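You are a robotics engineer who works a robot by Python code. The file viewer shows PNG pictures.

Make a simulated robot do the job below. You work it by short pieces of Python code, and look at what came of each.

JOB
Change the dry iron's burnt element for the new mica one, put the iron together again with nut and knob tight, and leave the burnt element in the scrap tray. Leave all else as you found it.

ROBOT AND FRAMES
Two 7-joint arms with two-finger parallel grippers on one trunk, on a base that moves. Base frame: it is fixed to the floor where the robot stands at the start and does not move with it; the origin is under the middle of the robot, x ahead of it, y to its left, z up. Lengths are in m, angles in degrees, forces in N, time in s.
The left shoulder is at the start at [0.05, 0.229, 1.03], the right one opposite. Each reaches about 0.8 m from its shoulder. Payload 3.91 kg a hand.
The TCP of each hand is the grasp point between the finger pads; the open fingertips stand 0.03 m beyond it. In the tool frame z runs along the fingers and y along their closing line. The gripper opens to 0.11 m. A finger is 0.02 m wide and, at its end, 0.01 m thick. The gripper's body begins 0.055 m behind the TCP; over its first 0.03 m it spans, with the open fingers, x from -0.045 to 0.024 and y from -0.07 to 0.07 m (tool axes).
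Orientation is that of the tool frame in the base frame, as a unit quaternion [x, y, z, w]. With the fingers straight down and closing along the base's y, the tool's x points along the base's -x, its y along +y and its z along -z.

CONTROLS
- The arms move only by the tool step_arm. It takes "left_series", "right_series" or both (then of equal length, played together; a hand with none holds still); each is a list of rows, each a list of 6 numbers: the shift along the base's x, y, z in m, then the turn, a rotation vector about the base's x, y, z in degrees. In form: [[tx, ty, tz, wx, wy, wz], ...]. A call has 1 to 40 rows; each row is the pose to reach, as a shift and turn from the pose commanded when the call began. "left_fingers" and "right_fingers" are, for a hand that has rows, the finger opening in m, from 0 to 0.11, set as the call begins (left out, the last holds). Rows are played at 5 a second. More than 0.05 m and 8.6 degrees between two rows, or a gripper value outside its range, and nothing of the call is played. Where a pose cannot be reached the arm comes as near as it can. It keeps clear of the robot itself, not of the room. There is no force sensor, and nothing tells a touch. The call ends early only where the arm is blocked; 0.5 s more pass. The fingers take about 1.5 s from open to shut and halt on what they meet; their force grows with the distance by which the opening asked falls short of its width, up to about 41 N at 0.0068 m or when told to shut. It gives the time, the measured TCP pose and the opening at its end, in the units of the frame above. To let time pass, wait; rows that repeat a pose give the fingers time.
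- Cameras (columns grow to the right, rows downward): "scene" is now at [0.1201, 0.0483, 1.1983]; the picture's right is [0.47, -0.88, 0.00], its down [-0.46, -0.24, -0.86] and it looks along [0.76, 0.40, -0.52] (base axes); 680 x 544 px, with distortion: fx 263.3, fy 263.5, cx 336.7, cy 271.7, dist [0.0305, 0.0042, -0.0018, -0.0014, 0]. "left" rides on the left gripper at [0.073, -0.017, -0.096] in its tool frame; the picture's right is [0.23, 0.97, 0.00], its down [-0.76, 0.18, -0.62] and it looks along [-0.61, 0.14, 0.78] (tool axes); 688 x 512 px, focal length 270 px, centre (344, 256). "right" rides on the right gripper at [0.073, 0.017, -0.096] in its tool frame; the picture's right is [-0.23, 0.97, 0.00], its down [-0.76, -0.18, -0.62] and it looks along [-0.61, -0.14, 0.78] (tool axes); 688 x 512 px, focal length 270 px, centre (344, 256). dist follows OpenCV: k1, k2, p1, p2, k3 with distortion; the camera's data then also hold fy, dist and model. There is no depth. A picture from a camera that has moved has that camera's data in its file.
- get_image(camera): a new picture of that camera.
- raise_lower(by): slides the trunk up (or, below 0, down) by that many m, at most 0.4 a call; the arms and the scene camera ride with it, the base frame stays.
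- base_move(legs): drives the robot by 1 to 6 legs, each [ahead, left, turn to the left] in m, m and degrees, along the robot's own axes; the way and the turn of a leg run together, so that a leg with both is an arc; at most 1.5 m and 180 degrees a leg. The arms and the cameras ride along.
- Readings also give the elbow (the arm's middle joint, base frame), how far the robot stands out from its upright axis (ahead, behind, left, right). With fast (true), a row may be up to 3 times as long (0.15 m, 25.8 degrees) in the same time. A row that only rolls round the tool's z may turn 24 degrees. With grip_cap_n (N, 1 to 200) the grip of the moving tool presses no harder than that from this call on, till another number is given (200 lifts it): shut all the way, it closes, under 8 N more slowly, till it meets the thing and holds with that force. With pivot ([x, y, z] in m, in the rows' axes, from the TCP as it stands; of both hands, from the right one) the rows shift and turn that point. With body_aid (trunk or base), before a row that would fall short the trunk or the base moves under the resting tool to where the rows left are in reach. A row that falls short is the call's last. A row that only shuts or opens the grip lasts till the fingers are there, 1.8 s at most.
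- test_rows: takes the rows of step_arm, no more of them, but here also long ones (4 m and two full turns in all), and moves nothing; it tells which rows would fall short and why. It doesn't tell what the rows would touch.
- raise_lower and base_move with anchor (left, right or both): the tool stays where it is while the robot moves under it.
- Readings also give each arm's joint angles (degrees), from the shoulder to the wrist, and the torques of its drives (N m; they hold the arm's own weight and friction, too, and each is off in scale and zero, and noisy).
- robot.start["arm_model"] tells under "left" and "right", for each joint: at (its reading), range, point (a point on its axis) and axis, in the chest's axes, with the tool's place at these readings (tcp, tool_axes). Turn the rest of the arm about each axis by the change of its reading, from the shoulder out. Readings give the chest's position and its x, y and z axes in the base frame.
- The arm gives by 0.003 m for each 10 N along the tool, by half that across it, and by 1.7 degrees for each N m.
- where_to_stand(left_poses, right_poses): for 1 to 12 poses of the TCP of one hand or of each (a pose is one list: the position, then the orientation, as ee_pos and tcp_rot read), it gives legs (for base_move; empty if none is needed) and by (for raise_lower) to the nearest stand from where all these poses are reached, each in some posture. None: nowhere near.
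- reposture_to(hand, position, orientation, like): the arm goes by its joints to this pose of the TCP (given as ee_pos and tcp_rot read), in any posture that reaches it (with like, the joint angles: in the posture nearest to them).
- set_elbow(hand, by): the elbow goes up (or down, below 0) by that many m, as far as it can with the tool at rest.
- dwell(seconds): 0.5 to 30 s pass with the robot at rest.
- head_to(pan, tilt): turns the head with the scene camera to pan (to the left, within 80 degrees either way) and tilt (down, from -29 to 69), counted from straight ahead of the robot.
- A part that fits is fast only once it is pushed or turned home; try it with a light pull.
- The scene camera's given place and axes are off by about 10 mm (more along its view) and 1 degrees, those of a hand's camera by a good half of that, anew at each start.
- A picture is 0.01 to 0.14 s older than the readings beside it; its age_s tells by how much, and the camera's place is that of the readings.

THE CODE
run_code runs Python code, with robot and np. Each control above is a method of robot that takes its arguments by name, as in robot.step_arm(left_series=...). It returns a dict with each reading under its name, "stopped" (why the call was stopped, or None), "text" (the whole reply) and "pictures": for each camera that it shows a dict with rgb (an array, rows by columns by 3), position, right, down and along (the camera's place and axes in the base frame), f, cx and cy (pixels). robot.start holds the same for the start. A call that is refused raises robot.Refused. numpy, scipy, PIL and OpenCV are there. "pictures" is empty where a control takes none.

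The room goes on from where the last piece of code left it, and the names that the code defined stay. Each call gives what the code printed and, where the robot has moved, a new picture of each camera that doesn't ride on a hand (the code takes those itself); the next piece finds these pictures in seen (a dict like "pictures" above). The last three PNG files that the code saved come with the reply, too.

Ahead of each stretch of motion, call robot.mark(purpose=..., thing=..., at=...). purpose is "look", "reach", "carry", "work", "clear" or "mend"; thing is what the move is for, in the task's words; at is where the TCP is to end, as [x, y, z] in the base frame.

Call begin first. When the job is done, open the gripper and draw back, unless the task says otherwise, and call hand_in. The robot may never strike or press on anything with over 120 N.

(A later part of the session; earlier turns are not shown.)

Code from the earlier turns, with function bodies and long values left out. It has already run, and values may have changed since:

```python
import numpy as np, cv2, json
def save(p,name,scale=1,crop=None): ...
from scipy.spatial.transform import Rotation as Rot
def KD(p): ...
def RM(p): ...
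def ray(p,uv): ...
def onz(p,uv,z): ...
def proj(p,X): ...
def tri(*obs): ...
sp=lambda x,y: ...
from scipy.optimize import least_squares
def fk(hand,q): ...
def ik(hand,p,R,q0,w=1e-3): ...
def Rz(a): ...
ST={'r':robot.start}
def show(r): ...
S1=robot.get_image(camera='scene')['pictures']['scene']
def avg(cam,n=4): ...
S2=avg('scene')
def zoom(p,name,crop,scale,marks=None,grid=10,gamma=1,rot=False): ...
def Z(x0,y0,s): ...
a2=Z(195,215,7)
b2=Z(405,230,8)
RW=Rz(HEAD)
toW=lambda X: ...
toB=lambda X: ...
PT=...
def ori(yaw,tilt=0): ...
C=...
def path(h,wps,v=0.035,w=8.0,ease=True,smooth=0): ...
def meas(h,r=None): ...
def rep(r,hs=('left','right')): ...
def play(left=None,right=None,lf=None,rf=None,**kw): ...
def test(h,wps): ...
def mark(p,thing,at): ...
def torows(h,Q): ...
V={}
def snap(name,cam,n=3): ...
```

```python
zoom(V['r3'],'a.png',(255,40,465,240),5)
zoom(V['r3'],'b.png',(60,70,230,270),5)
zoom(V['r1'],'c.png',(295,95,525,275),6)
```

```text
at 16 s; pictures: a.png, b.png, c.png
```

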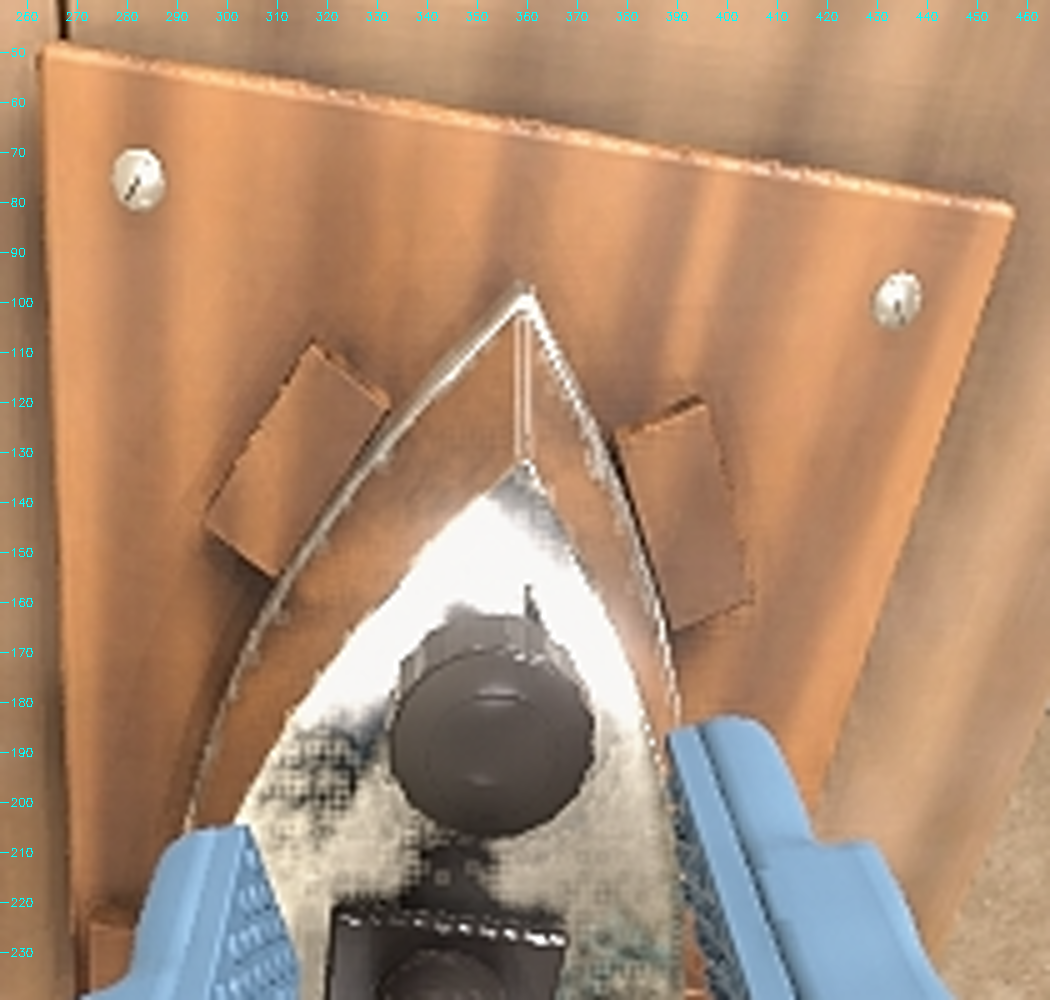

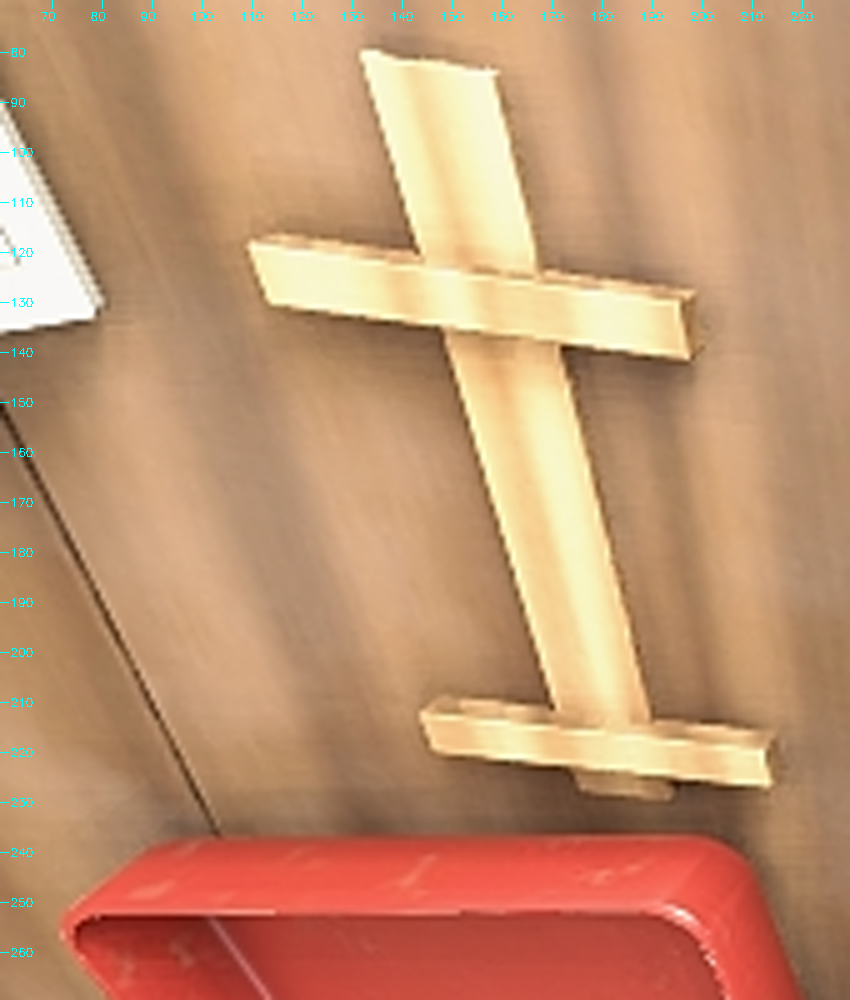

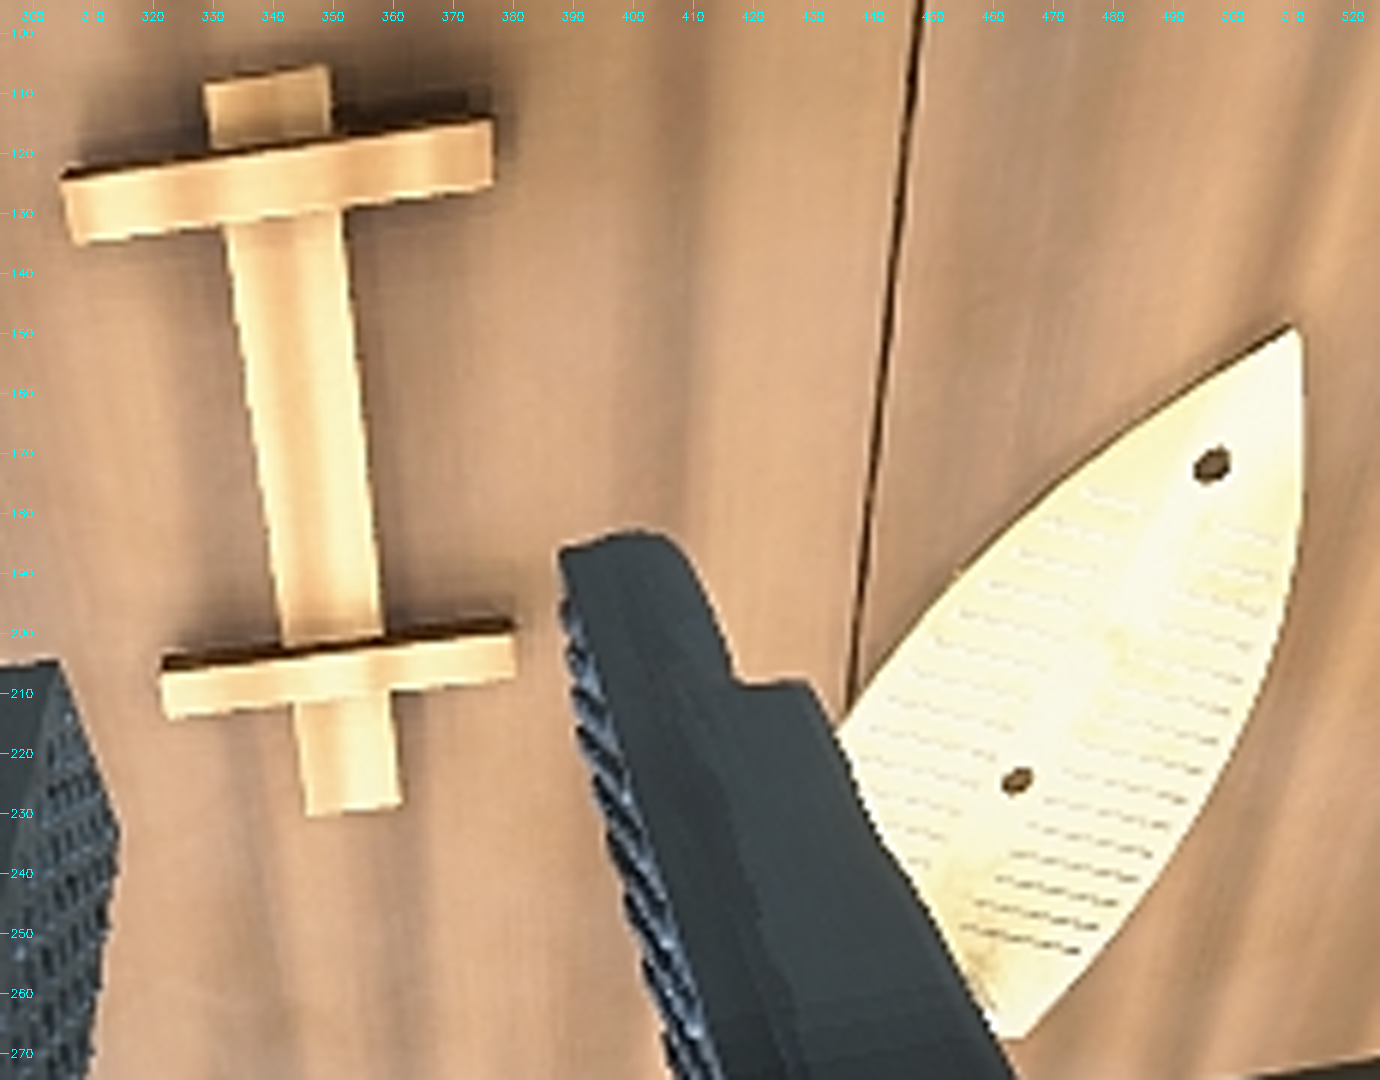

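```python
for nm,p in(('S1',S1),('S2',S2)): p['cam']='scene'; V[nm]=p
def camW(p): return RW.inv().as_matrix()@RM(p), toW(p['position'])
def toolW(p,h): return (RW.inv()*Rot.from_quat(p['r'][h+'_tcp_rot'])).as_matrix(), toW(p['r'][h+'_ee_pos'])
def mount_nom(p,h):
    Rc,tc=camW(p);Rt,tt=toolW(p,h);return Rt.T@Rc,Rt.T@(tc-tt)
snap('l0','left')
for k in('r0','r1','r2','r3','l0'): print(k,mount_nom(V[k],V[k]['cam'])[1],Rot.from_matrix(mount_nom(V[k],V[k]['cam'])[0]).as_rotvec(degrees=True))
MN={'right':mount_nom(V['r2'],'right'),'left':mount_nom(V['l0'],'left')}
OBS={}
def ob(view,z,**k):
    for n,uv in k.items(): OBS[(view,n)]=np.array(z(*uv) if z else uv,float)
for k in('scr_f','scr_b','brd_fr','brd_br','brd_fl','nose_lo','nose_hi','knob_top','e_tip','e_h1','e_h2','e_c1','e_t1','e_t2','dial','heel_hi'):
    OBS[('S1',k)]=np.array(PT[k][0]);OBS[('S2',k)]=np.array(PT[k][1])
ob('r2',Z(240,20,6),scr_b=(616,240),scr_f=(702,1088),brd_br=(718,80),brd_fr=(790,1146),nose_lo=(632,759),nose_hi=(527,873),knob_top=(241,960),ch_b1=(516,515),ch_b2=(274,405),ch_f1=(581,963),ch_f2=(418,1078))
ob('r3',Z(255,40,5),scr_b=(138,179),scr_f=(897,299),brd_br=(44,50),brd_fr=(1014,211),nose_lo=(526,292),nose_hi=(526,461),knob_top=(490,741),ch_b1=(314,346),ch_b2=(204,522),ch_f1=(706,404),ch_f2=(753,601),hb_b=(335,915),hb_f=(568,938))
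ob('r2',Z(35,55,5),hb_b=(948,497),hb_f=(1047,732),heel_hi_b=(198,421),brd_bl=(63,147))
ob('r2',Z(440,90,7),q1=(119,399),q2=(105,540),q3=(1210,265),q4=(1139,414),q5=(244,197),q6=(321,187),q7=(162,709),q8=(229,702),q9=(1000,97),q10=(1079,89),q11=(797,636),q12=(866,628))
ob('r1',Z(295,95,6),q1=(327,65),q2=(204,85),q3=(402,803),q4=(307,816),q5=(492,119),q6=(493,184),q7=(62,181),q8=(74,245),q9=(514,633),q10=(516,676),q11=(161,675),q12=(168,719),e_tip=(1297,327),e_h1=(1212,465),e_h2=(1017,780))
ob('S2',b2,q1=(96,623),q2=(117,702),q3=(793,634),q4=(834,713),q5=(123,514),q6=(173,515),q7=(201,795),q8=(255,795),q9=(555,520),q10=(601,520),q11=(689,809),q12=(746,809))
ob('r3',Z(60,70,5),w1=(361,50),w2=(496,72),w3=(248,244),w4=(268,303),w5=(679,299),w6=(690,359))
ob('S2',a2,w1=(1046,140),w2=(1047,176),w3=(951,78),w4=(921,78),w5=(943,214),w6=(911,214),ch_f1=(1057,641),ch_f2=(924,697))
def view_pose(nm,mc,dv=np.zeros(6)):
    p=V[nm];h=p['cam']
    if h=='scene':
        R,t=camW(p); R=Rot.from_rotvec(dv[3:]).as_matrix()@R; t=t+dv[:3]
    else:
        Rt,tt=tool_est(nm); Rt=Rot.from_rotvec(dv[3:]).as_matrix()@Rt; tt=tt+dv[:3]
        R=Rt@MN[h][0]; t=tt+Rt@MN[h][1]
    return R@Rot.from_rotvec(mc[3:]).as_matrix(), t+R@mc[:3]
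_te={}
def tool_est(nm):
    if nm not in _te:
        p=V[nm];h=p['cam'];Rt,tt=toolW(p,h);c=p['C'][h];Rc=(RW.inv()*ori(c[3],c[4])).as_matrix()
        wgt=p.get('w',0.5)
        _te[nm]=(Rot.from_rotvec(Rot.from_matrix(Rt@Rc.T).as_rotvec()*wgt).as_matrix()@Rc, tt*wgt+c[:3]*(1-wgt))
    return _te[nm]
def pj(p,R,t,X):
    Xc=(np.atleast_2d(X)-t)@R; x=Xc[:,0]/Xc[:,2];y=Xc[:,1]/Xc[:,2]
    if 'dist' in p:
        k1,k2,p1,p2,k3=p['dist'];r2=x*x+y*y;f=1+k1*r2+k2*r2*r2
        x,y=x*f+2*p1*x*y+p2*(r2+2*x*x),y*f+p1*(r2+2*y*y)+2*p2*x*y
    return np.c_[p['f']*x+p['cx'],p.get('fy',p['f'])*y+p['cy']]
MC={h:np.zeros(6) for h in('scene','left','right')}; DV={}; P3={}
def pose(nm): return view_pose(nm,MC[V[nm]['cam']],DV.get(nm,np.zeros(6)))
def PJ(nm,X): return pj(V[nm],*pose(nm),np.array(X,float)).squeeze()
def RAY(nm,uv):
    R,t=pose(nm);K,D=KD(V[nm]);x=cv2.undistortPoints(np.array([[uv]],float),K,D)[0,0];d=R@np.r_[x,1];return t,d/np.linalg.norm(d)
def ONZ(nm,uv,z):
    o,d=RAY(nm,uv);return o+d*(z-o[2])/d[2]
def TRI(*obs):
    A=np.zeros((3,3));b=np.zeros(3)
    for nm,uv in obs:
        o,d=RAY(nm,uv);M=np.eye(3)-np.outer(d,d);A+=M;b+=M@o
    X=np.linalg.solve(A,b)
    X=least_squares(lambda X:np.concatenate([PJ(nm,X)-uv for nm,uv in obs]),X).x
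    return X,[np.round(PJ(nm,X)-np.array(uv),1).tolist() for nm,uv in obs]
FING={'right':[],'left':[]}   # (side, gap, pixel) of the pads' front tip corners
def mountT(h,mc=None):
    mc=MC[h] if mc is None else mc; R,t=MN[h]; return R@Rot.from_rotvec(mc[3:]).as_matrix(), t+R@mc[:3]
LEVEL=[['scr_f','scr_b'],['brd_fr','brd_br','brd_fl','brd_bl'],['q5','q6','q7','q8','q9','q10','q11','q12'],['q1','q2','q3','q4'],['ch_b1','ch_b2','ch_f1','ch_f2'],['e_tip','e_h1','e_h2','e_c1']]
def BA(verbose=True):
    cnt={}
    for (v,n) in OBS: cnt.setdefault(n,[]).append(v)
    names=[n for n in cnt if len(cnt[n])>1]; views=sorted({v for v,n in OBS if n in names})
    for n in names:
        if n not in P3: P3[n]=TRI(*[(v,OBS[(v,n)]) for v in cnt[n]])[0]
    cams=['scene','left','right']; ni={n:i for i,n in enumerate(names)}
    byv={v:([ni[n] for (vv,n) in OBS if vv==v and n in ni],np.array([OBS[(vv,n)] for (vv,n) in OBS if vv==v and n in ni])) for v in views}
    x0=np.r_[np.concatenate([MC[c] for c in cams]),np.concatenate([DV.get(v,np.zeros(6)) for v in views]),np.concatenate([P3[n] for n in names]),0.01,0.03,0]
    def un(x): return dict(zip(cams,x[:18].reshape(3,6))),dict(zip(views,x[18:18+6*len(views)].reshape(-1,6))),x[18+6*len(views):-3].reshape(-1,3),x[-3:]
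    def f(x):
        mc,dv,X,fg=un(x);res=[]
        for v in views:
            i,uv=byv[v]; e=((pj(V[v],*view_pose(v,mc[V[v]['cam']],dv[v]),X[i])-uv)/0.4).ravel()
            res.append(np.sign(e)*np.sqrt(2*4*(np.sqrt(1+e*e/4)-1)))
            sg=V[v].get('sg',(0.0004,0.1) if V[v]['cam']!='scene' else (0.001,0.15))
            res.append(np.r_[dv[v][:3]/sg[0],dv[v][3:]/np.radians(sg[1])])
        for c in cams:
            s=1 if c=='scene' else 0.55
            res.append(np.r_[mc[c][:3]/(0.007*s),mc[c][3:]/np.radians(0.7*s)])
        for L in LEVEL:
            zz=np.array([X[ni[n],2] for n in L if n in ni])
            if len(zz)>1: res.append((zz-zz.mean())/0.0003)
        for h in FING:
            for sd,g,uv in FING[h]:
                res.append((pj(dict(f=V['r1' if h=='right' else 'l0']['f'],cx=344.,cy=256.),*mountT(h,mc[h]),np.array([fg[0],sd*(g/2+fg[2]),fg[1]]))[0]-uv)/0.6)
        res.append((fg-[0.01,0.03,0])/0.001)
        return np.concatenate(res)
    s=least_squares(f,x0,x_scale=1e-3); mc,dv,X,fg=un(s.x); MC.update(mc);DV.update(dv);P3.update(dict(zip(names,X)))
    cov=np.linalg.inv(s.jac.T@s.jac); sd=np.sqrt(np.diag(cov)); smc,_,sX,_=un(sd)
    print('cost',s.cost,'n',len(s.fun),'finger',fg)
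    for c in cams: print(c,(mc[c][:3]*1000).round(1),np.degrees(mc[c][3:]).round(2),'+-',(smc[c][:3]*1000).round(1),np.degrees(smc[c][3:]).round(2))
    for v in views:
        i,uv=byv[v];e=PJ(v,X[i])-uv; e=np.atleast_2d(e); print(v,'rms',np.sqrt((e**2).mean()).round(2),'dv',(dv[v][:3]*1000).round(1),np.degrees(dv[v][3:]).round(2),[(names[j],x.round(1).tolist()) for j,x in zip(i,e) if np.abs(x).max()>1])
    if verbose:
        for n in names:
            if verbose is True or n in verbose: print(n,P3[n],(sX[ni[n]]*1000).round(1))
zz=Z(295,95,6); FING['right']=[(-1,0.0438,np.array(zz(58,660))),(1,0.0438,np.array(zz(560,550)))]
BA()
zoom(V['r0'],'a.png',(200,150,520,290),4); zoom(V['l0'],'b.png',(190,160,510,300),4)
```

```text
r0 [ 0.0725  0.0177 -0.0963] [-27.499  -34.7     98.7841]
r1 [ 0.0717  0.0162 -0.0968] [-27.3737 -34.4726  98.7627]
r2 [ 0.0744  0.0176 -0.0959] [-27.5084 -34.4091  98.7048]
r3 [ 0.0739  0.0168 -0.0964] [-27.316  -34.4469  98.778 ]
l0 [ 0.0729 -0.0157 -0.0973] [-32.4875 -25.6839  73.7893]
cost 32.62409117471524 n 302 finger [0.01   0.0301 0.0005]
scene [-5.7  4.   5.2] [ 0.82 -0.22  0.07] +- [1.9 2.4 2.6] [0.2  0.21 0.24]
left [-0.  0.  0.] [ 0. -0. -0.] +- [3.9 3.8 3.8] [0.38 0.39 0.38]
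right [-3.8  5.6 -0.9] [0.14 0.12 0.14] +- [0.6 1.2 1.6] [0.17 0.21 0.17]
S1 rms 0.31 dv [-0.2 -0.2  0.1] [ 0.04 -0.01 -0.03] [('nose_hi', [0.0, -1.4])]
S2 rms 0.2 dv [ 0.3  0.2 -0.3] [-0.01 -0.    0.04] []
r1 rms 0.13 dv [-0.   0.1 -0. ] [ 0.02 -0.   -0.03] []
r2 rms 0.2 dv [ 0.  -0.3 -0.3] [-0.04  0.03  0.06] []
r3 rms 0.2 dv [-0.   0.2  0.4] [-0.02 -0.01 -0.02] []
scr_f [ 0.358  -0.0238  0.8264] [0.7 0.5 2.3]
scr_b [ 0.4794 -0.0259  0.8263] [0.5 0.5 2.3]
brd_fr [ 0.3435 -0.0379  0.8253] [0.7 0.5 2.3]
brd_br [ 0.4932 -0.0404  0.8252] [0.5 0.5 2.4]
brd_fl [0.3476 0.2128 0.8253] [1.6 2.  2.4]
nose_lo [ 0.4185 -0.0193  0.838 ] [0.4 0.4 2.3]
nose_hi [ 0.4186 -0.0053  0.8799] [0.5 0.5 2.2]
knob_top [0.4197 0.0276 0.8987] [0.5 0.6 2.1]
e_tip [ 0.5599 -0.19    0.8169] [1.1 0.9 2.4]
e_h1 [ 0.5504 -0.214   0.8169] [1.2 1.  2.4]
e_h2 [ 0.5236 -0.2791  0.817 ] [1.3 1.3 2.4]
e_c1 [ 0.4633 -0.3261  0.8169] [1.6 1.4 2.4]
e_t1 [ 0.4934 -0.3265  0.8351] [1.9 1.5 2.5]
e_t2 [ 0.5111 -0.3338  0.8346] [2.  1.5 2.6]
dial [0.4221 0.1193 0.8879] [2.6 1.8 3.2]
heel_hi [0.3865 0.1754 0.8742] [2.7 2.5 3.5]
ch_b1 [ 0.4511 -0.0075  0.8328] [0.4 0.5 2.3]
ch_b2 [0.4683 0.0218 0.8328] [0.5 0.6 2.3]
ch_f1 [ 0.3863 -0.0064  0.8327] [0.6 0.5 2.3]
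ch_f2 [0.3702 0.0241 0.8328] [0.7 0.7 2.3]
hb_b [0.4394 0.066  0.886 ] [0.6 1.1 2.5]
hb_f [0.4005 0.0669 0.8838] [0.8 1.2 2.6]
q1 [ 0.3963 -0.1253  0.8165] [0.5 0.6 2.4]
q2 [ 0.3764 -0.1254  0.8165] [0.6 0.6 2.4]
q3 [ 0.3936 -0.2665  0.8165] [0.9 1.3 2.4]
q4 [ 0.3739 -0.2661  0.8165] [1.  1.3 2.4]
q5 [ 0.4215 -0.1359  0.8217] [0.5 0.6 2.4]
q6 [ 0.4211 -0.1456  0.8216] [0.5 0.6 2.4]
q7 [ 0.3511 -0.1349  0.8216] [0.7 0.7 2.4]
q8 [ 0.3509 -0.1448  0.8216] [0.7 0.7 2.4]
q9 [ 0.4198 -0.2269  0.8216] [0.8 1.1 2.4]
q10 [ 0.4194 -0.2363  0.8217] [0.8 1.1 2.4]
q11 [ 0.3495 -0.2259  0.8215] [0.9 1.1 2.4]
q12 [ 0.3491 -0.2359  0.8215] [1.  1.2 2.4]
w1 [ 0.6024 -0.0077  0.8151] [2.1 0.9 3.4]
w2 [ 0.5802 -0.0075  0.8177] [1.7 0.8 3.2]
w3 [0.6278 0.0229 0.8212] [2.5 1.2 3.4]
w4 [0.6288 0.0326 0.8205] [2.5 1.3 3.4]
w5 [0.557  0.0235 0.8208] [1.4 1.  3. ]
w6 [0.5571 0.0335 0.821 ] [1.4 1.  3. ]
at 16 s; pictures: a.png, b.png
```

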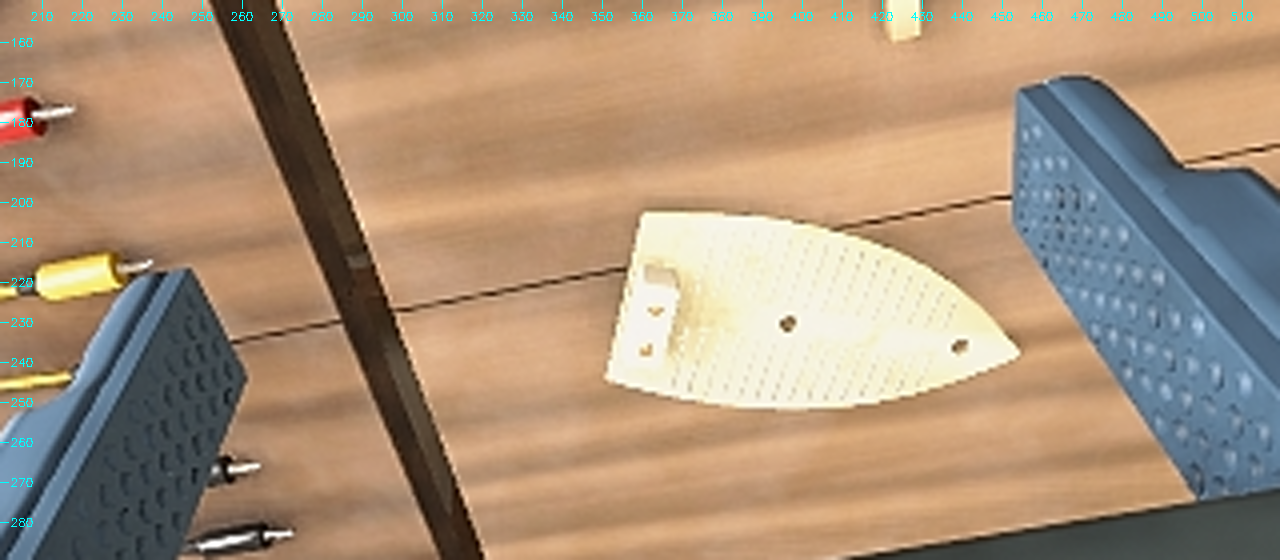

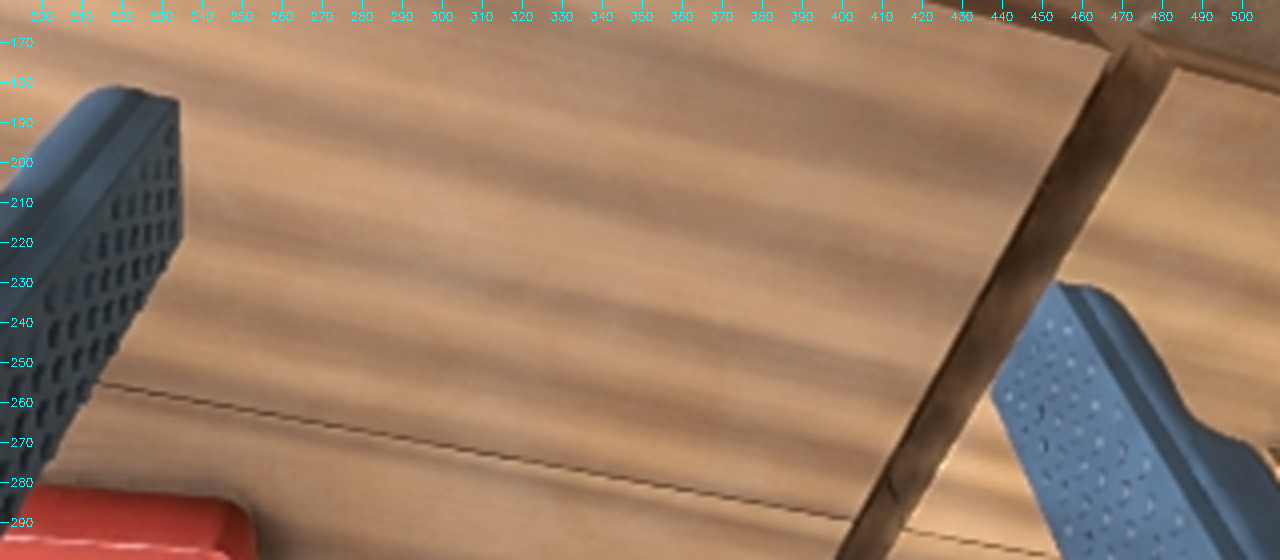

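```python
zz=Z(200,150,4)
ob('r0',zz,e_h1=(959.5,346),e_h2=(788,323.5),e_tip=(1021,353),e_c1=(642,212),e_t1=(656,311),e_t2=(646,350))
FING['right']+=[(-1,0.11,np.array(zz(190,268))),(1,0.11,np.array(zz(1016,91)))]
zl=Z(190,160,4); FING['left']=[(-1,0.11,np.array(zl(179,100))),(1,0.11,np.array(zl(1057,281)))]
BA(['scr_f','scr_b','nose_lo','nose_hi','knob_top','e_h1','e_h2','e_t1','e_t2','hb_b','hb_f','q1','q5','dial'])
def circ(c,r,n=24): a=np.linspace(0,2*np.pi,n,endpoint=False); return np.c_[c[0]+r*np.cos(a),c[1]+r*np.sin(a),np.full(n,c[2])]
# rim of the knob in r2 and r3
z2=Z(240,20,6); z3=Z(255,40,5)
rim={'r2':[z2(*u) for u in[(123,935),(135,990),(175,1040),(250,1072),(320,1060),(362,1010),(150,880),(215,848),(290,870),(335,915)]],
     'r3':[z3(*u) for u in[(388,745),(405,797),(440,827),(490,837),(545,822),(580,785),(594,735),(575,680),(500,648),(440,660),(405,695)]]}
def fitcirc(rim,x0,fixz=None):
    def f(x): return np.concatenate([[np.linalg.norm(ONZ(v,u,fixz or x[2])[:2]-x[:2])-x[3] for u in rim[v]] for v in rim]+[[1e-6*(x[2]-x0[2])]])*1000
    s=least_squares(f,x0,x_scale=1e-3); print('circle',s.x,'rms mm',np.sqrt((s.fun**2).mean()).round(2)); return s.x
KN=fitcirc(rim,[0.42,0.027,0.897,0.013])
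zk=P3['nose_hi'][2]
ax=lambda y,z:(0.4205,y,z)
hp=[ax(y,z) for y in(0.07,0.075,0.08,0.1,0.12,0.14,0.16,0.17) for z in(0.90,0.92,0.93,0.94,0.95)]
zoom(V['S2'],'a.png',(215,220,360,320),8,marks=np.vstack([PJ('S2',circ(KN,KN[3],12)),PJ('S2',circ([KN[0],KN[1],zk],KN[3],12)),PJ('S2',hp)]),gamma=0.7)
zoom(V['r2'],'b.png',(40,110,340,260),4,marks=np.vstack([PJ('r2',circ(KN,KN[3],12)),PJ('r2',hp)]),gamma=0.7)
```

```text
cost 37.098005985937625 n 328 finger [0.0097 0.0297 0.0007]
scene [-5.6  3.   4.4] [ 0.82 -0.23  0.05] +- [1.7 2.3 1.7] [0.19 0.19 0.2 ]
left [-2.2 -4.3  6.5] [ 0.07 -0.11  0.09] +- [1.  1.1 1.1] [0.37 0.37 0.2 ]
right [-3.6  6.1 -2.2] [0.02 0.1  0.13] +- [0.4 0.9 1.1] [0.15 0.14 0.12]
S1 rms 0.31 dv [-0.1 -0.2  0.2] [ 0.05 -0.02 -0.03] [('nose_hi', [0.0, -1.4])]
S2 rms 0.2 dv [ 0.2  0.2 -0.3] [-0.01  0.    0.04] []
r0 rms 0.13 dv [ 0.1 -0.   0.1] [ 0.   -0.04 -0.03] []
r1 rms 0.14 dv [-0.1  0.2 -0.1] [ 0.04  0.02 -0.03] []
r2 rms 0.2 dv [-0.  -0.3 -0.3] [-0.04  0.03  0.06] [('knob_top', [1.0, -0.1])]
r3 rms 0.2 dv [-0.   0.2  0.4] [-0.03 -0.01 -0.02] []
scr_f [ 0.3579 -0.0239  0.8279] [0.6 0.4 1.8]
scr_b [ 0.4793 -0.0259  0.8278] [0.4 0.4 1.8]
nose_lo [ 0.4184 -0.0194  0.8394] [0.4 0.4 1.8]
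nose_hi [ 0.4186 -0.0054  0.8812] [0.4 0.4 1.7]
knob_top [0.4196 0.0276 0.9   ] [0.5 0.6 1.7]
e_h1 [ 0.5501 -0.2139  0.8185] [0.8 0.7 1.8]
e_h2 [ 0.5235 -0.279   0.8186] [0.8 0.8 1.8]
e_t1 [ 0.4945 -0.327   0.8361] [1.1 0.9 2. ]
e_t2 [ 0.5112 -0.3339  0.836 ] [1.2 0.9 2. ]
dial [0.4218 0.1192 0.8894] [2.6 1.6 2.8]
hb_b [0.4393 0.066  0.8872] [0.5 1.  2.1]
hb_f [0.4004 0.067  0.885 ] [0.7 1.1 2.2]
q1 [ 0.3962 -0.1253  0.8181] [0.4 0.4 1.8]
q5 [ 0.4214 -0.1359  0.8233] [0.4 0.4 1.8]
circle [0.4193 0.0275 0.9013 0.0141] rms mm 0.4
at 16 s; pictures: a.png, b.png
```

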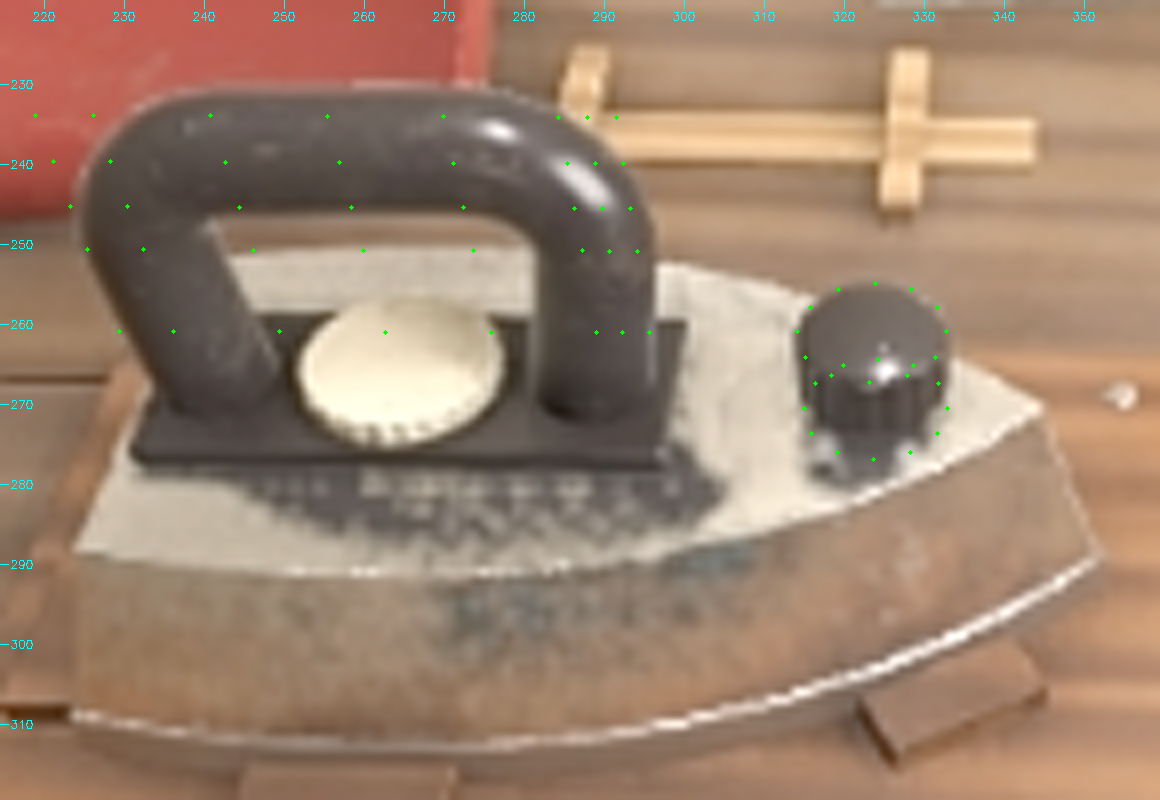

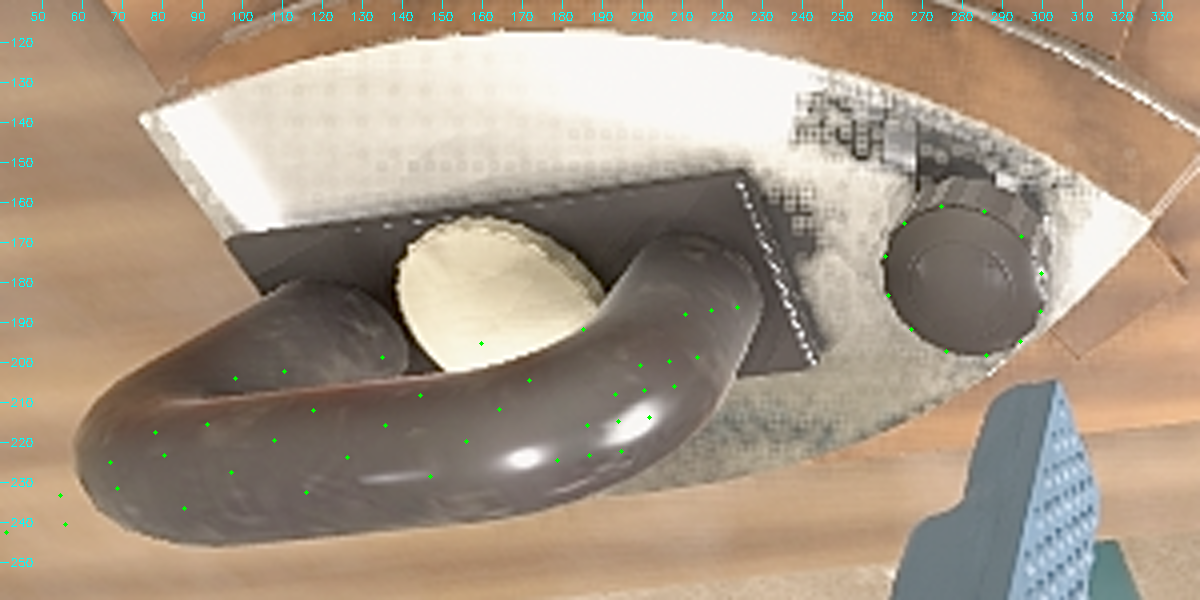

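```python
KX,KY=0.4193,0.0275
mark('reach','knob',(KX,KY,0.918))
play(right=path('right',[(KX,KY,0.945,-268),(KX,KY,0.918,-280)],v=0.015),rf=0.037); snap('r4','right'); snap('s_r4','scene')
zoom(V['r4'],'a.png',(250,130,450,310),5,marks=PJ('r4',circ(KN,KN[3],12)))
zoom(V['s_r4'],'b.png',(270,190,380,300),8)
```

```text
t17.3 right cmd [   0.4193    0.0275    0.918  -280.        0.    ] dp mm [-1.5  0.5 -0.8] drot [-0.1  0.2  0.1] gap 0.0367 
    q [139.6, -6.5, -136.0, 90.9, -27.2, 57.7, 154.5] tq [11.6, 4.25, 3.32, -4.15, -0.08, -0.01, -0.06]
at 17 s; pictures: scene, a.png, b.png
```

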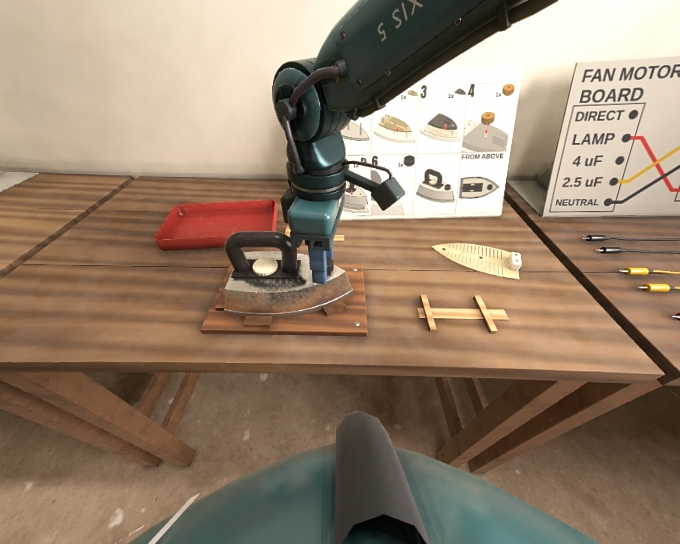

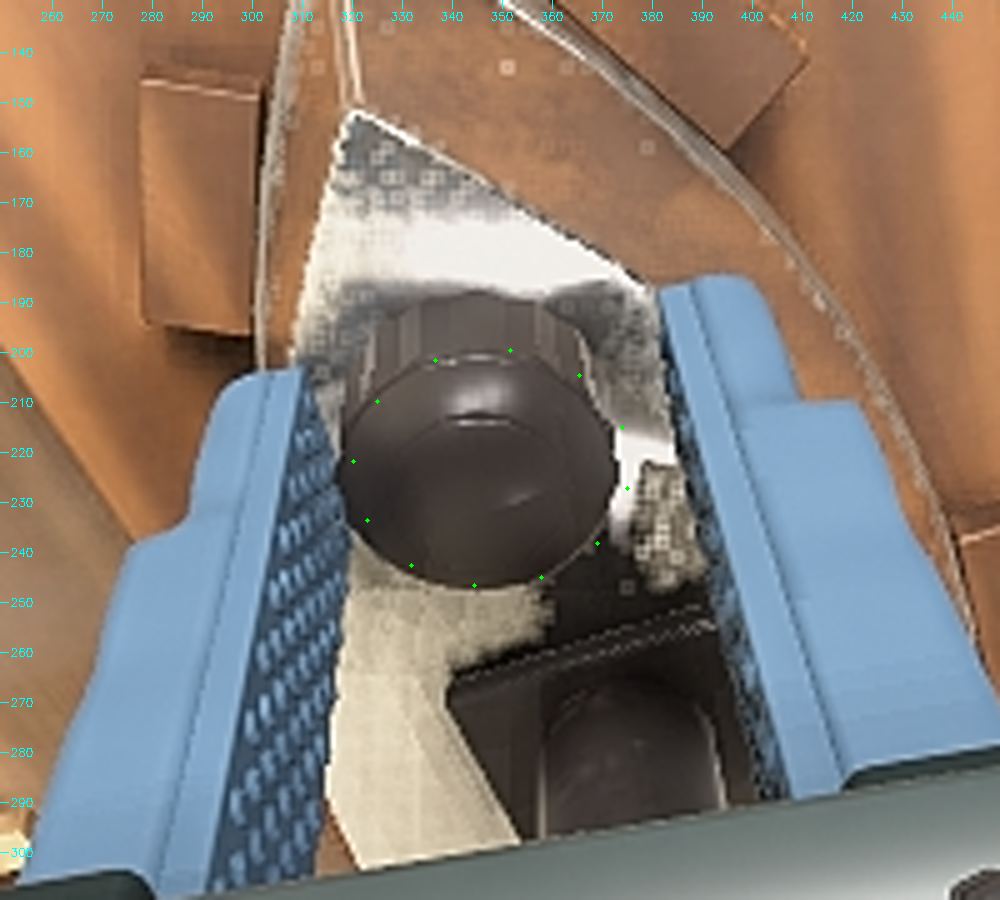

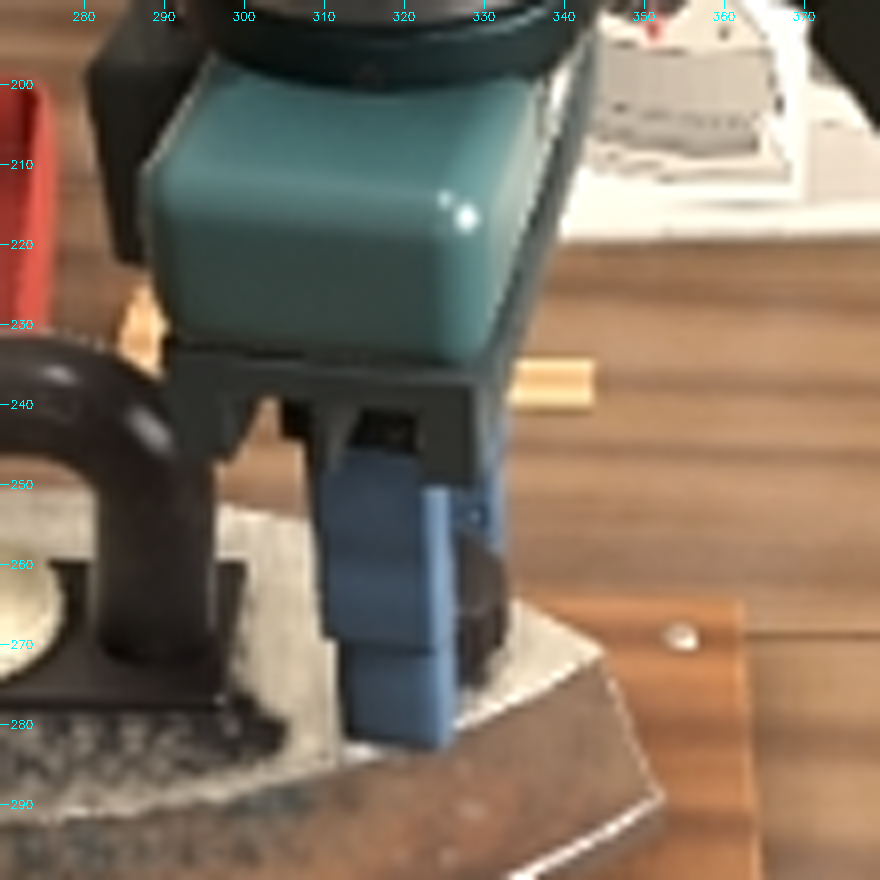

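```python
g=robot.get_image(camera='right'); print([k for k in g], g['pictures']['right']['position'], V['r4']['position'])
print(mount_nom(V['r4'],'right')[1])
z4=Z(250,130,5)
ob('r4',z4,nose_hi=(353,109),ch_b1=(141,82),ch_b2=(145,323),ch_f2=(808,60))
V['r4']['sg']=(0.0008,0.12)
for k in('r0','r1','r2','r3'): V[k]['sg']=(0.0005,0.1)
zoom(V['r4'],'a.png',(170,10,470,190),4,marks=PJ('r4',[P3[k] for k in('scr_f','scr_b','nose_lo','brd_br','brd_fr','ch_f1','ch_f2','ch_b1','nose_hi')]))
```

```text
['stopped', 'text', 'taken', 'pictures'] [0.6231 0.2501 1.0142] [0.6231 0.2501 1.0142]
[ 0.0731  0.0178 -0.0968]
at 17 s; pictures: a.png
```

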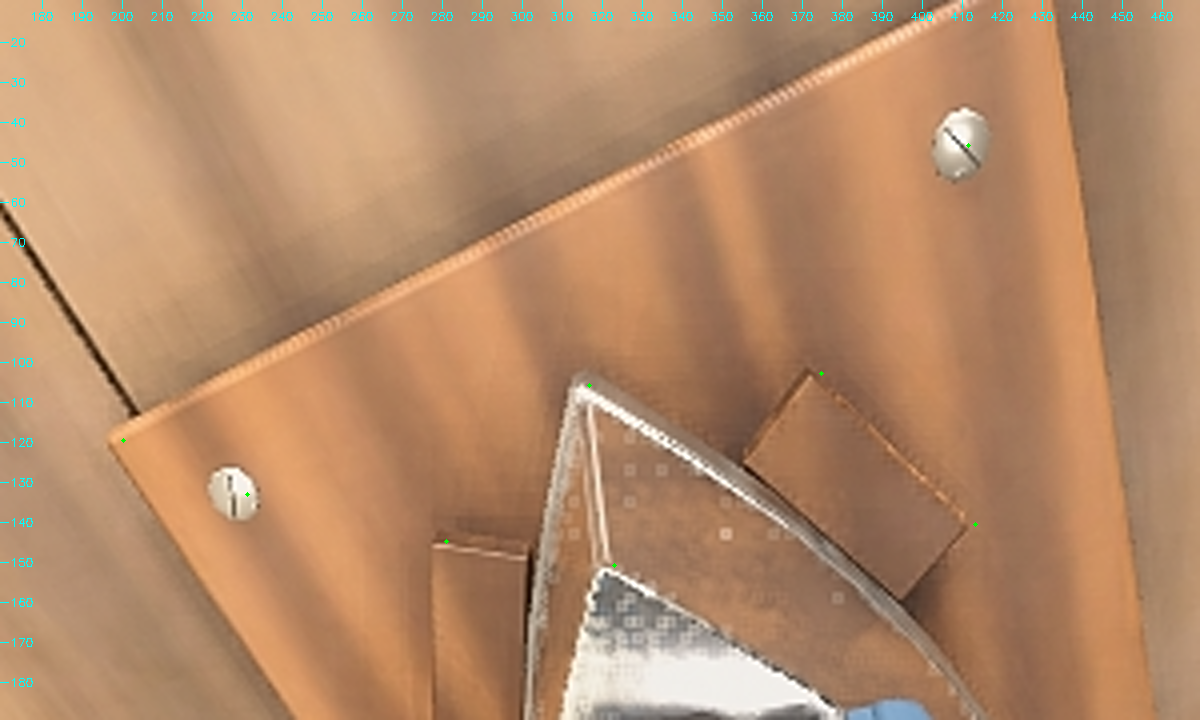

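```python
z4b=Z(170,10,4)
ob('r4',z4b,scr_b=(234,493),scr_f=(961,145),brd_br=(110,438),ch_f1=(811,374),nose_lo=(580,385))
# nominal mounts as stated
Rm=Rot.from_matrix([mount_nom(V[k],'right')[0] for k in('r0','r1','r2','r3','r4')]).mean().as_matrix()
MN['right']=(Rm,np.array([0.073,0.017,-0.096])); MN['left']=(np.diag([1,-1,1])@Rm@np.diag([-1,1,1]),np.array([0.073,-0.017,-0.096]))
print(MN['left'][0].T)
def tool_parts(nm):
    p=V[nm];h=p['cam'];Rt,tt=toolW(p,h);c=p['C'][h];Rc=(RW.inv()*ori(c[3],c[4])).as_matrix()
    R2,t2=camW(p);R2=R2@MN[h][0].T;t2=t2-R2@MN[h][1]
    return (Rc,c[:3]),(Rt,tt),(R2,t2)
def tool_est(nm):
    if nm not in _te:
        P=tool_parts(nm);w=np.array(V[nm].get('w',(1,1,1)),float);w/=w.sum()
        _te[nm]=(Rot.from_matrix([x[0] for x in P]).mean(w).as_matrix(),sum(a*x[1] for a,x in zip(w,P)))
    return _te[nm]
_te.clear()
def dev(nm):
    P=tool_parts(nm);R,t=tool_est(nm);dv=DV.get(nm,np.zeros(6));R=Rot.from_rotvec(dv[3:]).as_matrix()@R;t=t+dv[:3]
    print(nm,'vs cmd:',*[(n,((x[1]-P[0][1])*1000).round(1).tolist(),Rot.from_matrix(x[0]@P[0][0].T).as_rotvec(degrees=True).round(2).tolist()) for n,x in(('read',P[1]),('pic',P[2]),('fit',(R,t)))])
V['r4']['sg']=(0.0005,0.1)
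BA(['scr_f','scr_b','nose_lo','nose_hi','knob_top'])
for k in('r0','r1','r2','r3','r4'): dev(k)
rim['r4']=[z4(*u) for u in[(339,470),(352,520),(390,565),(470,590),(555,570),(600,525),(618,470),(600,410),(540,365),(480,355),(410,370),(360,412)]]
KN=fitcirc(rim,KN)
```

```text
[[ 0.2271  0.9739 -0.    ]
 [-0.7616  0.1776 -0.6232]
 [-0.6069  0.1416  0.7821]]
cost 40.62735988092663 n 352 finger [0.0096 0.0298 0.0007]
scene [-5.4  1.   6. ] [ 0.77 -0.16  0.16] +- [1.7 2.1 1.7] [0.19 0.19 0.19]
left [-1.  -3.5  5.8] [ 0.05 -0.07  0.1 ] +- [1.  1.1 1. ] [0.37 0.37 0.2 ]
right [-3.4  4.8 -2.9] [0.03 0.27 0.2 ] +- [0.4 0.9 1.1] [0.14 0.14 0.11]
S1 rms 0.3 dv [-0.  -0.1  0.1] [ 0.06 -0.02 -0.04] [('nose_hi', [-0.0, -1.4])]
S2 rms 0.21 dv [ 0.1  0.2 -0.2] [-0.02  0.02  0.04] []
r0 rms 0.11 dv [ 0.1 -0.   0.1] [ 0.01 -0.03 -0.02] []
r1 rms 0.14 dv [ 0.1  0.3 -0. ] [ 0.03 -0.02 -0.03] []
r2 rms 0.2 dv [-0.3 -0.4 -0.1] [-0.01  0.05  0.01] []
r3 rms 0.21 dv [0.3 0.1 0.7] [-0.05 -0.03 -0.05] []
r4 rms 0.19 dv [-0.2  0.1 -0.6] [0.01 0.03 0.06] []
scr_f [ 0.3585 -0.0243  0.8298] [0.4 0.4 1.6]
scr_b [ 0.4793 -0.0267  0.8298] [0.4 0.4 1.6]
nose_lo [ 0.4187 -0.02    0.8411] [0.3 0.4 1.7]
nose_hi [ 0.419  -0.006   0.8828] [0.3 0.4 1.6]
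knob_top [0.4202 0.0267 0.9016] [0.4 0.5 1.6]
r0 vs cmd: ('read', [-0.5, -0.5, -0.3], [0.11, 0.01, 0.04]) ('pic', [0.2, -0.0, 0.2], [0.08, -0.15, -0.04]) ('fit', [-0.0, -0.2, 0.0], [0.07, -0.08, -0.02])
r1 vs cmd: ('read', [-0.3, 0.6, -1.2], [-0.16, -0.02, -0.1]) ('pic', [-1.0, -0.7, -0.5], [-0.1, -0.04, -0.1]) ('fit', [-0.3, 0.3, -0.6], [-0.06, -0.04, -0.1])
r2 vs cmd: ('read', [-0.6, 0.0, 0.3], [-0.14, 0.21, -0.02]) ('pic', [0.8, -0.8, 0.1], [-0.26, 0.21, 0.06]) ('fit', [-0.3, -0.6, -0.0], [-0.14, 0.19, 0.03])
r3 vs cmd: ('read', [-0.1, 0.8, 0.7], [-0.1, 0.06, -0.25]) ('pic', [0.5, -0.1, 0.9], [-0.21, 0.04, -0.27]) ('fit', [0.4, 0.3, 1.3], [-0.15, 0.01, -0.22])
r4 vs cmd: ('read', [-1.5, 0.5, -0.8], [-0.08, 0.24, 0.07]) ('pic', [-2.1, 0.5, 0.0], [-0.09, 0.12, 0.08]) ('fit', [-1.4, 0.4, -0.8], [-0.05, 0.15, 0.11])
circle [0.4197 0.0269 0.9022 0.014 ] rms mm 0.32
at 17 s; pictures: none, as the robot has not moved
```

```python
def hold(h,n=1): return np.array([C[h]]*n)
def roll(h,to,step=22,first=None):
    y0=C[h][3]; d=to-y0; n=int(np.ceil(abs(d)/step+1)); sp_=np.ones(n); sp_[0]=sp_[-1]=0.5
    if first: sp_=np.r_[np.array(first)/step,sp_]
    Q=hold(h,len(sp_)); Q[:,3]=y0+d*np.cumsum(sp_)/sp_.sum(); return Q
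Q=hold('right',4); Q[:,0]=0.4208; Q[:,1]=0.0266; Q[:,2]=0.9185
play(right=Q,rf=0.0); snap('r5','right')
mark('work','knob (unscrew)',C['right'])
play(right=roll('right',-190,first=[4,6])); snap('r6','right'); snap('s_r6','scene')
zoom(V['r5'],'a.png',(250,130,450,310),5); zoom(V['r6'],'b.png',(250,130,450,310),5,marks=PJ('r6',[P3[k] for k in('scr_f','nose_lo','ch_f1','ch_f2','nose_hi','hb_b')]))
dev('r5');dev('r6')
```

```text
t18.1 right cmd [   0.4208    0.0266    0.9185 -280.        0.    ] dp mm [-1.5  1.6  0.3] drot [ 0.1  0.1 -0.1] gap 0.0266 
    q [139.6, -6.3, -136.1, 90.6, -27.3, 57.9, 154.3] tq [11.09, 3.85, 2.43, -4.31, -0.29, 0.48, -0.07] 
t20.3 right cmd [   0.4208    0.0266    0.9185 -190.        0.    ] dp mm [-2.8 -0.1  0.4] drot [-0.2  0.2  0.2] gap 0.0266 
    q [127.1, 3.5, -120.0, 90.6, -49.8, 68.3, 78.5] tq [12.11, 3.56, 4.55, -5.4, -1.06, -0.17, -0.1] 
r5 vs cmd: ('read', [-1.5, 1.6, 0.3], [0.08, 0.08, -0.09]) ('pic', [-0.3, 1.3, -0.8], [-0.05, 0.1, 0.02]) ('fit', [-0.6, 1.0, -0.2], [0.01, 0.06, -0.02])
r6 vs cmd: ('read', [-2.8, -0.1, 0.4], [-0.23, 0.23, 0.24]) ('pic', [-2.0, -0.5, -0.9], [-0.14, 0.21, 0.33]) ('fit', [-1.6, -0.2, -0.2], [-0.12, 0.15, 0.19])
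at 20 s; pictures: scene, a.png, b.png
```

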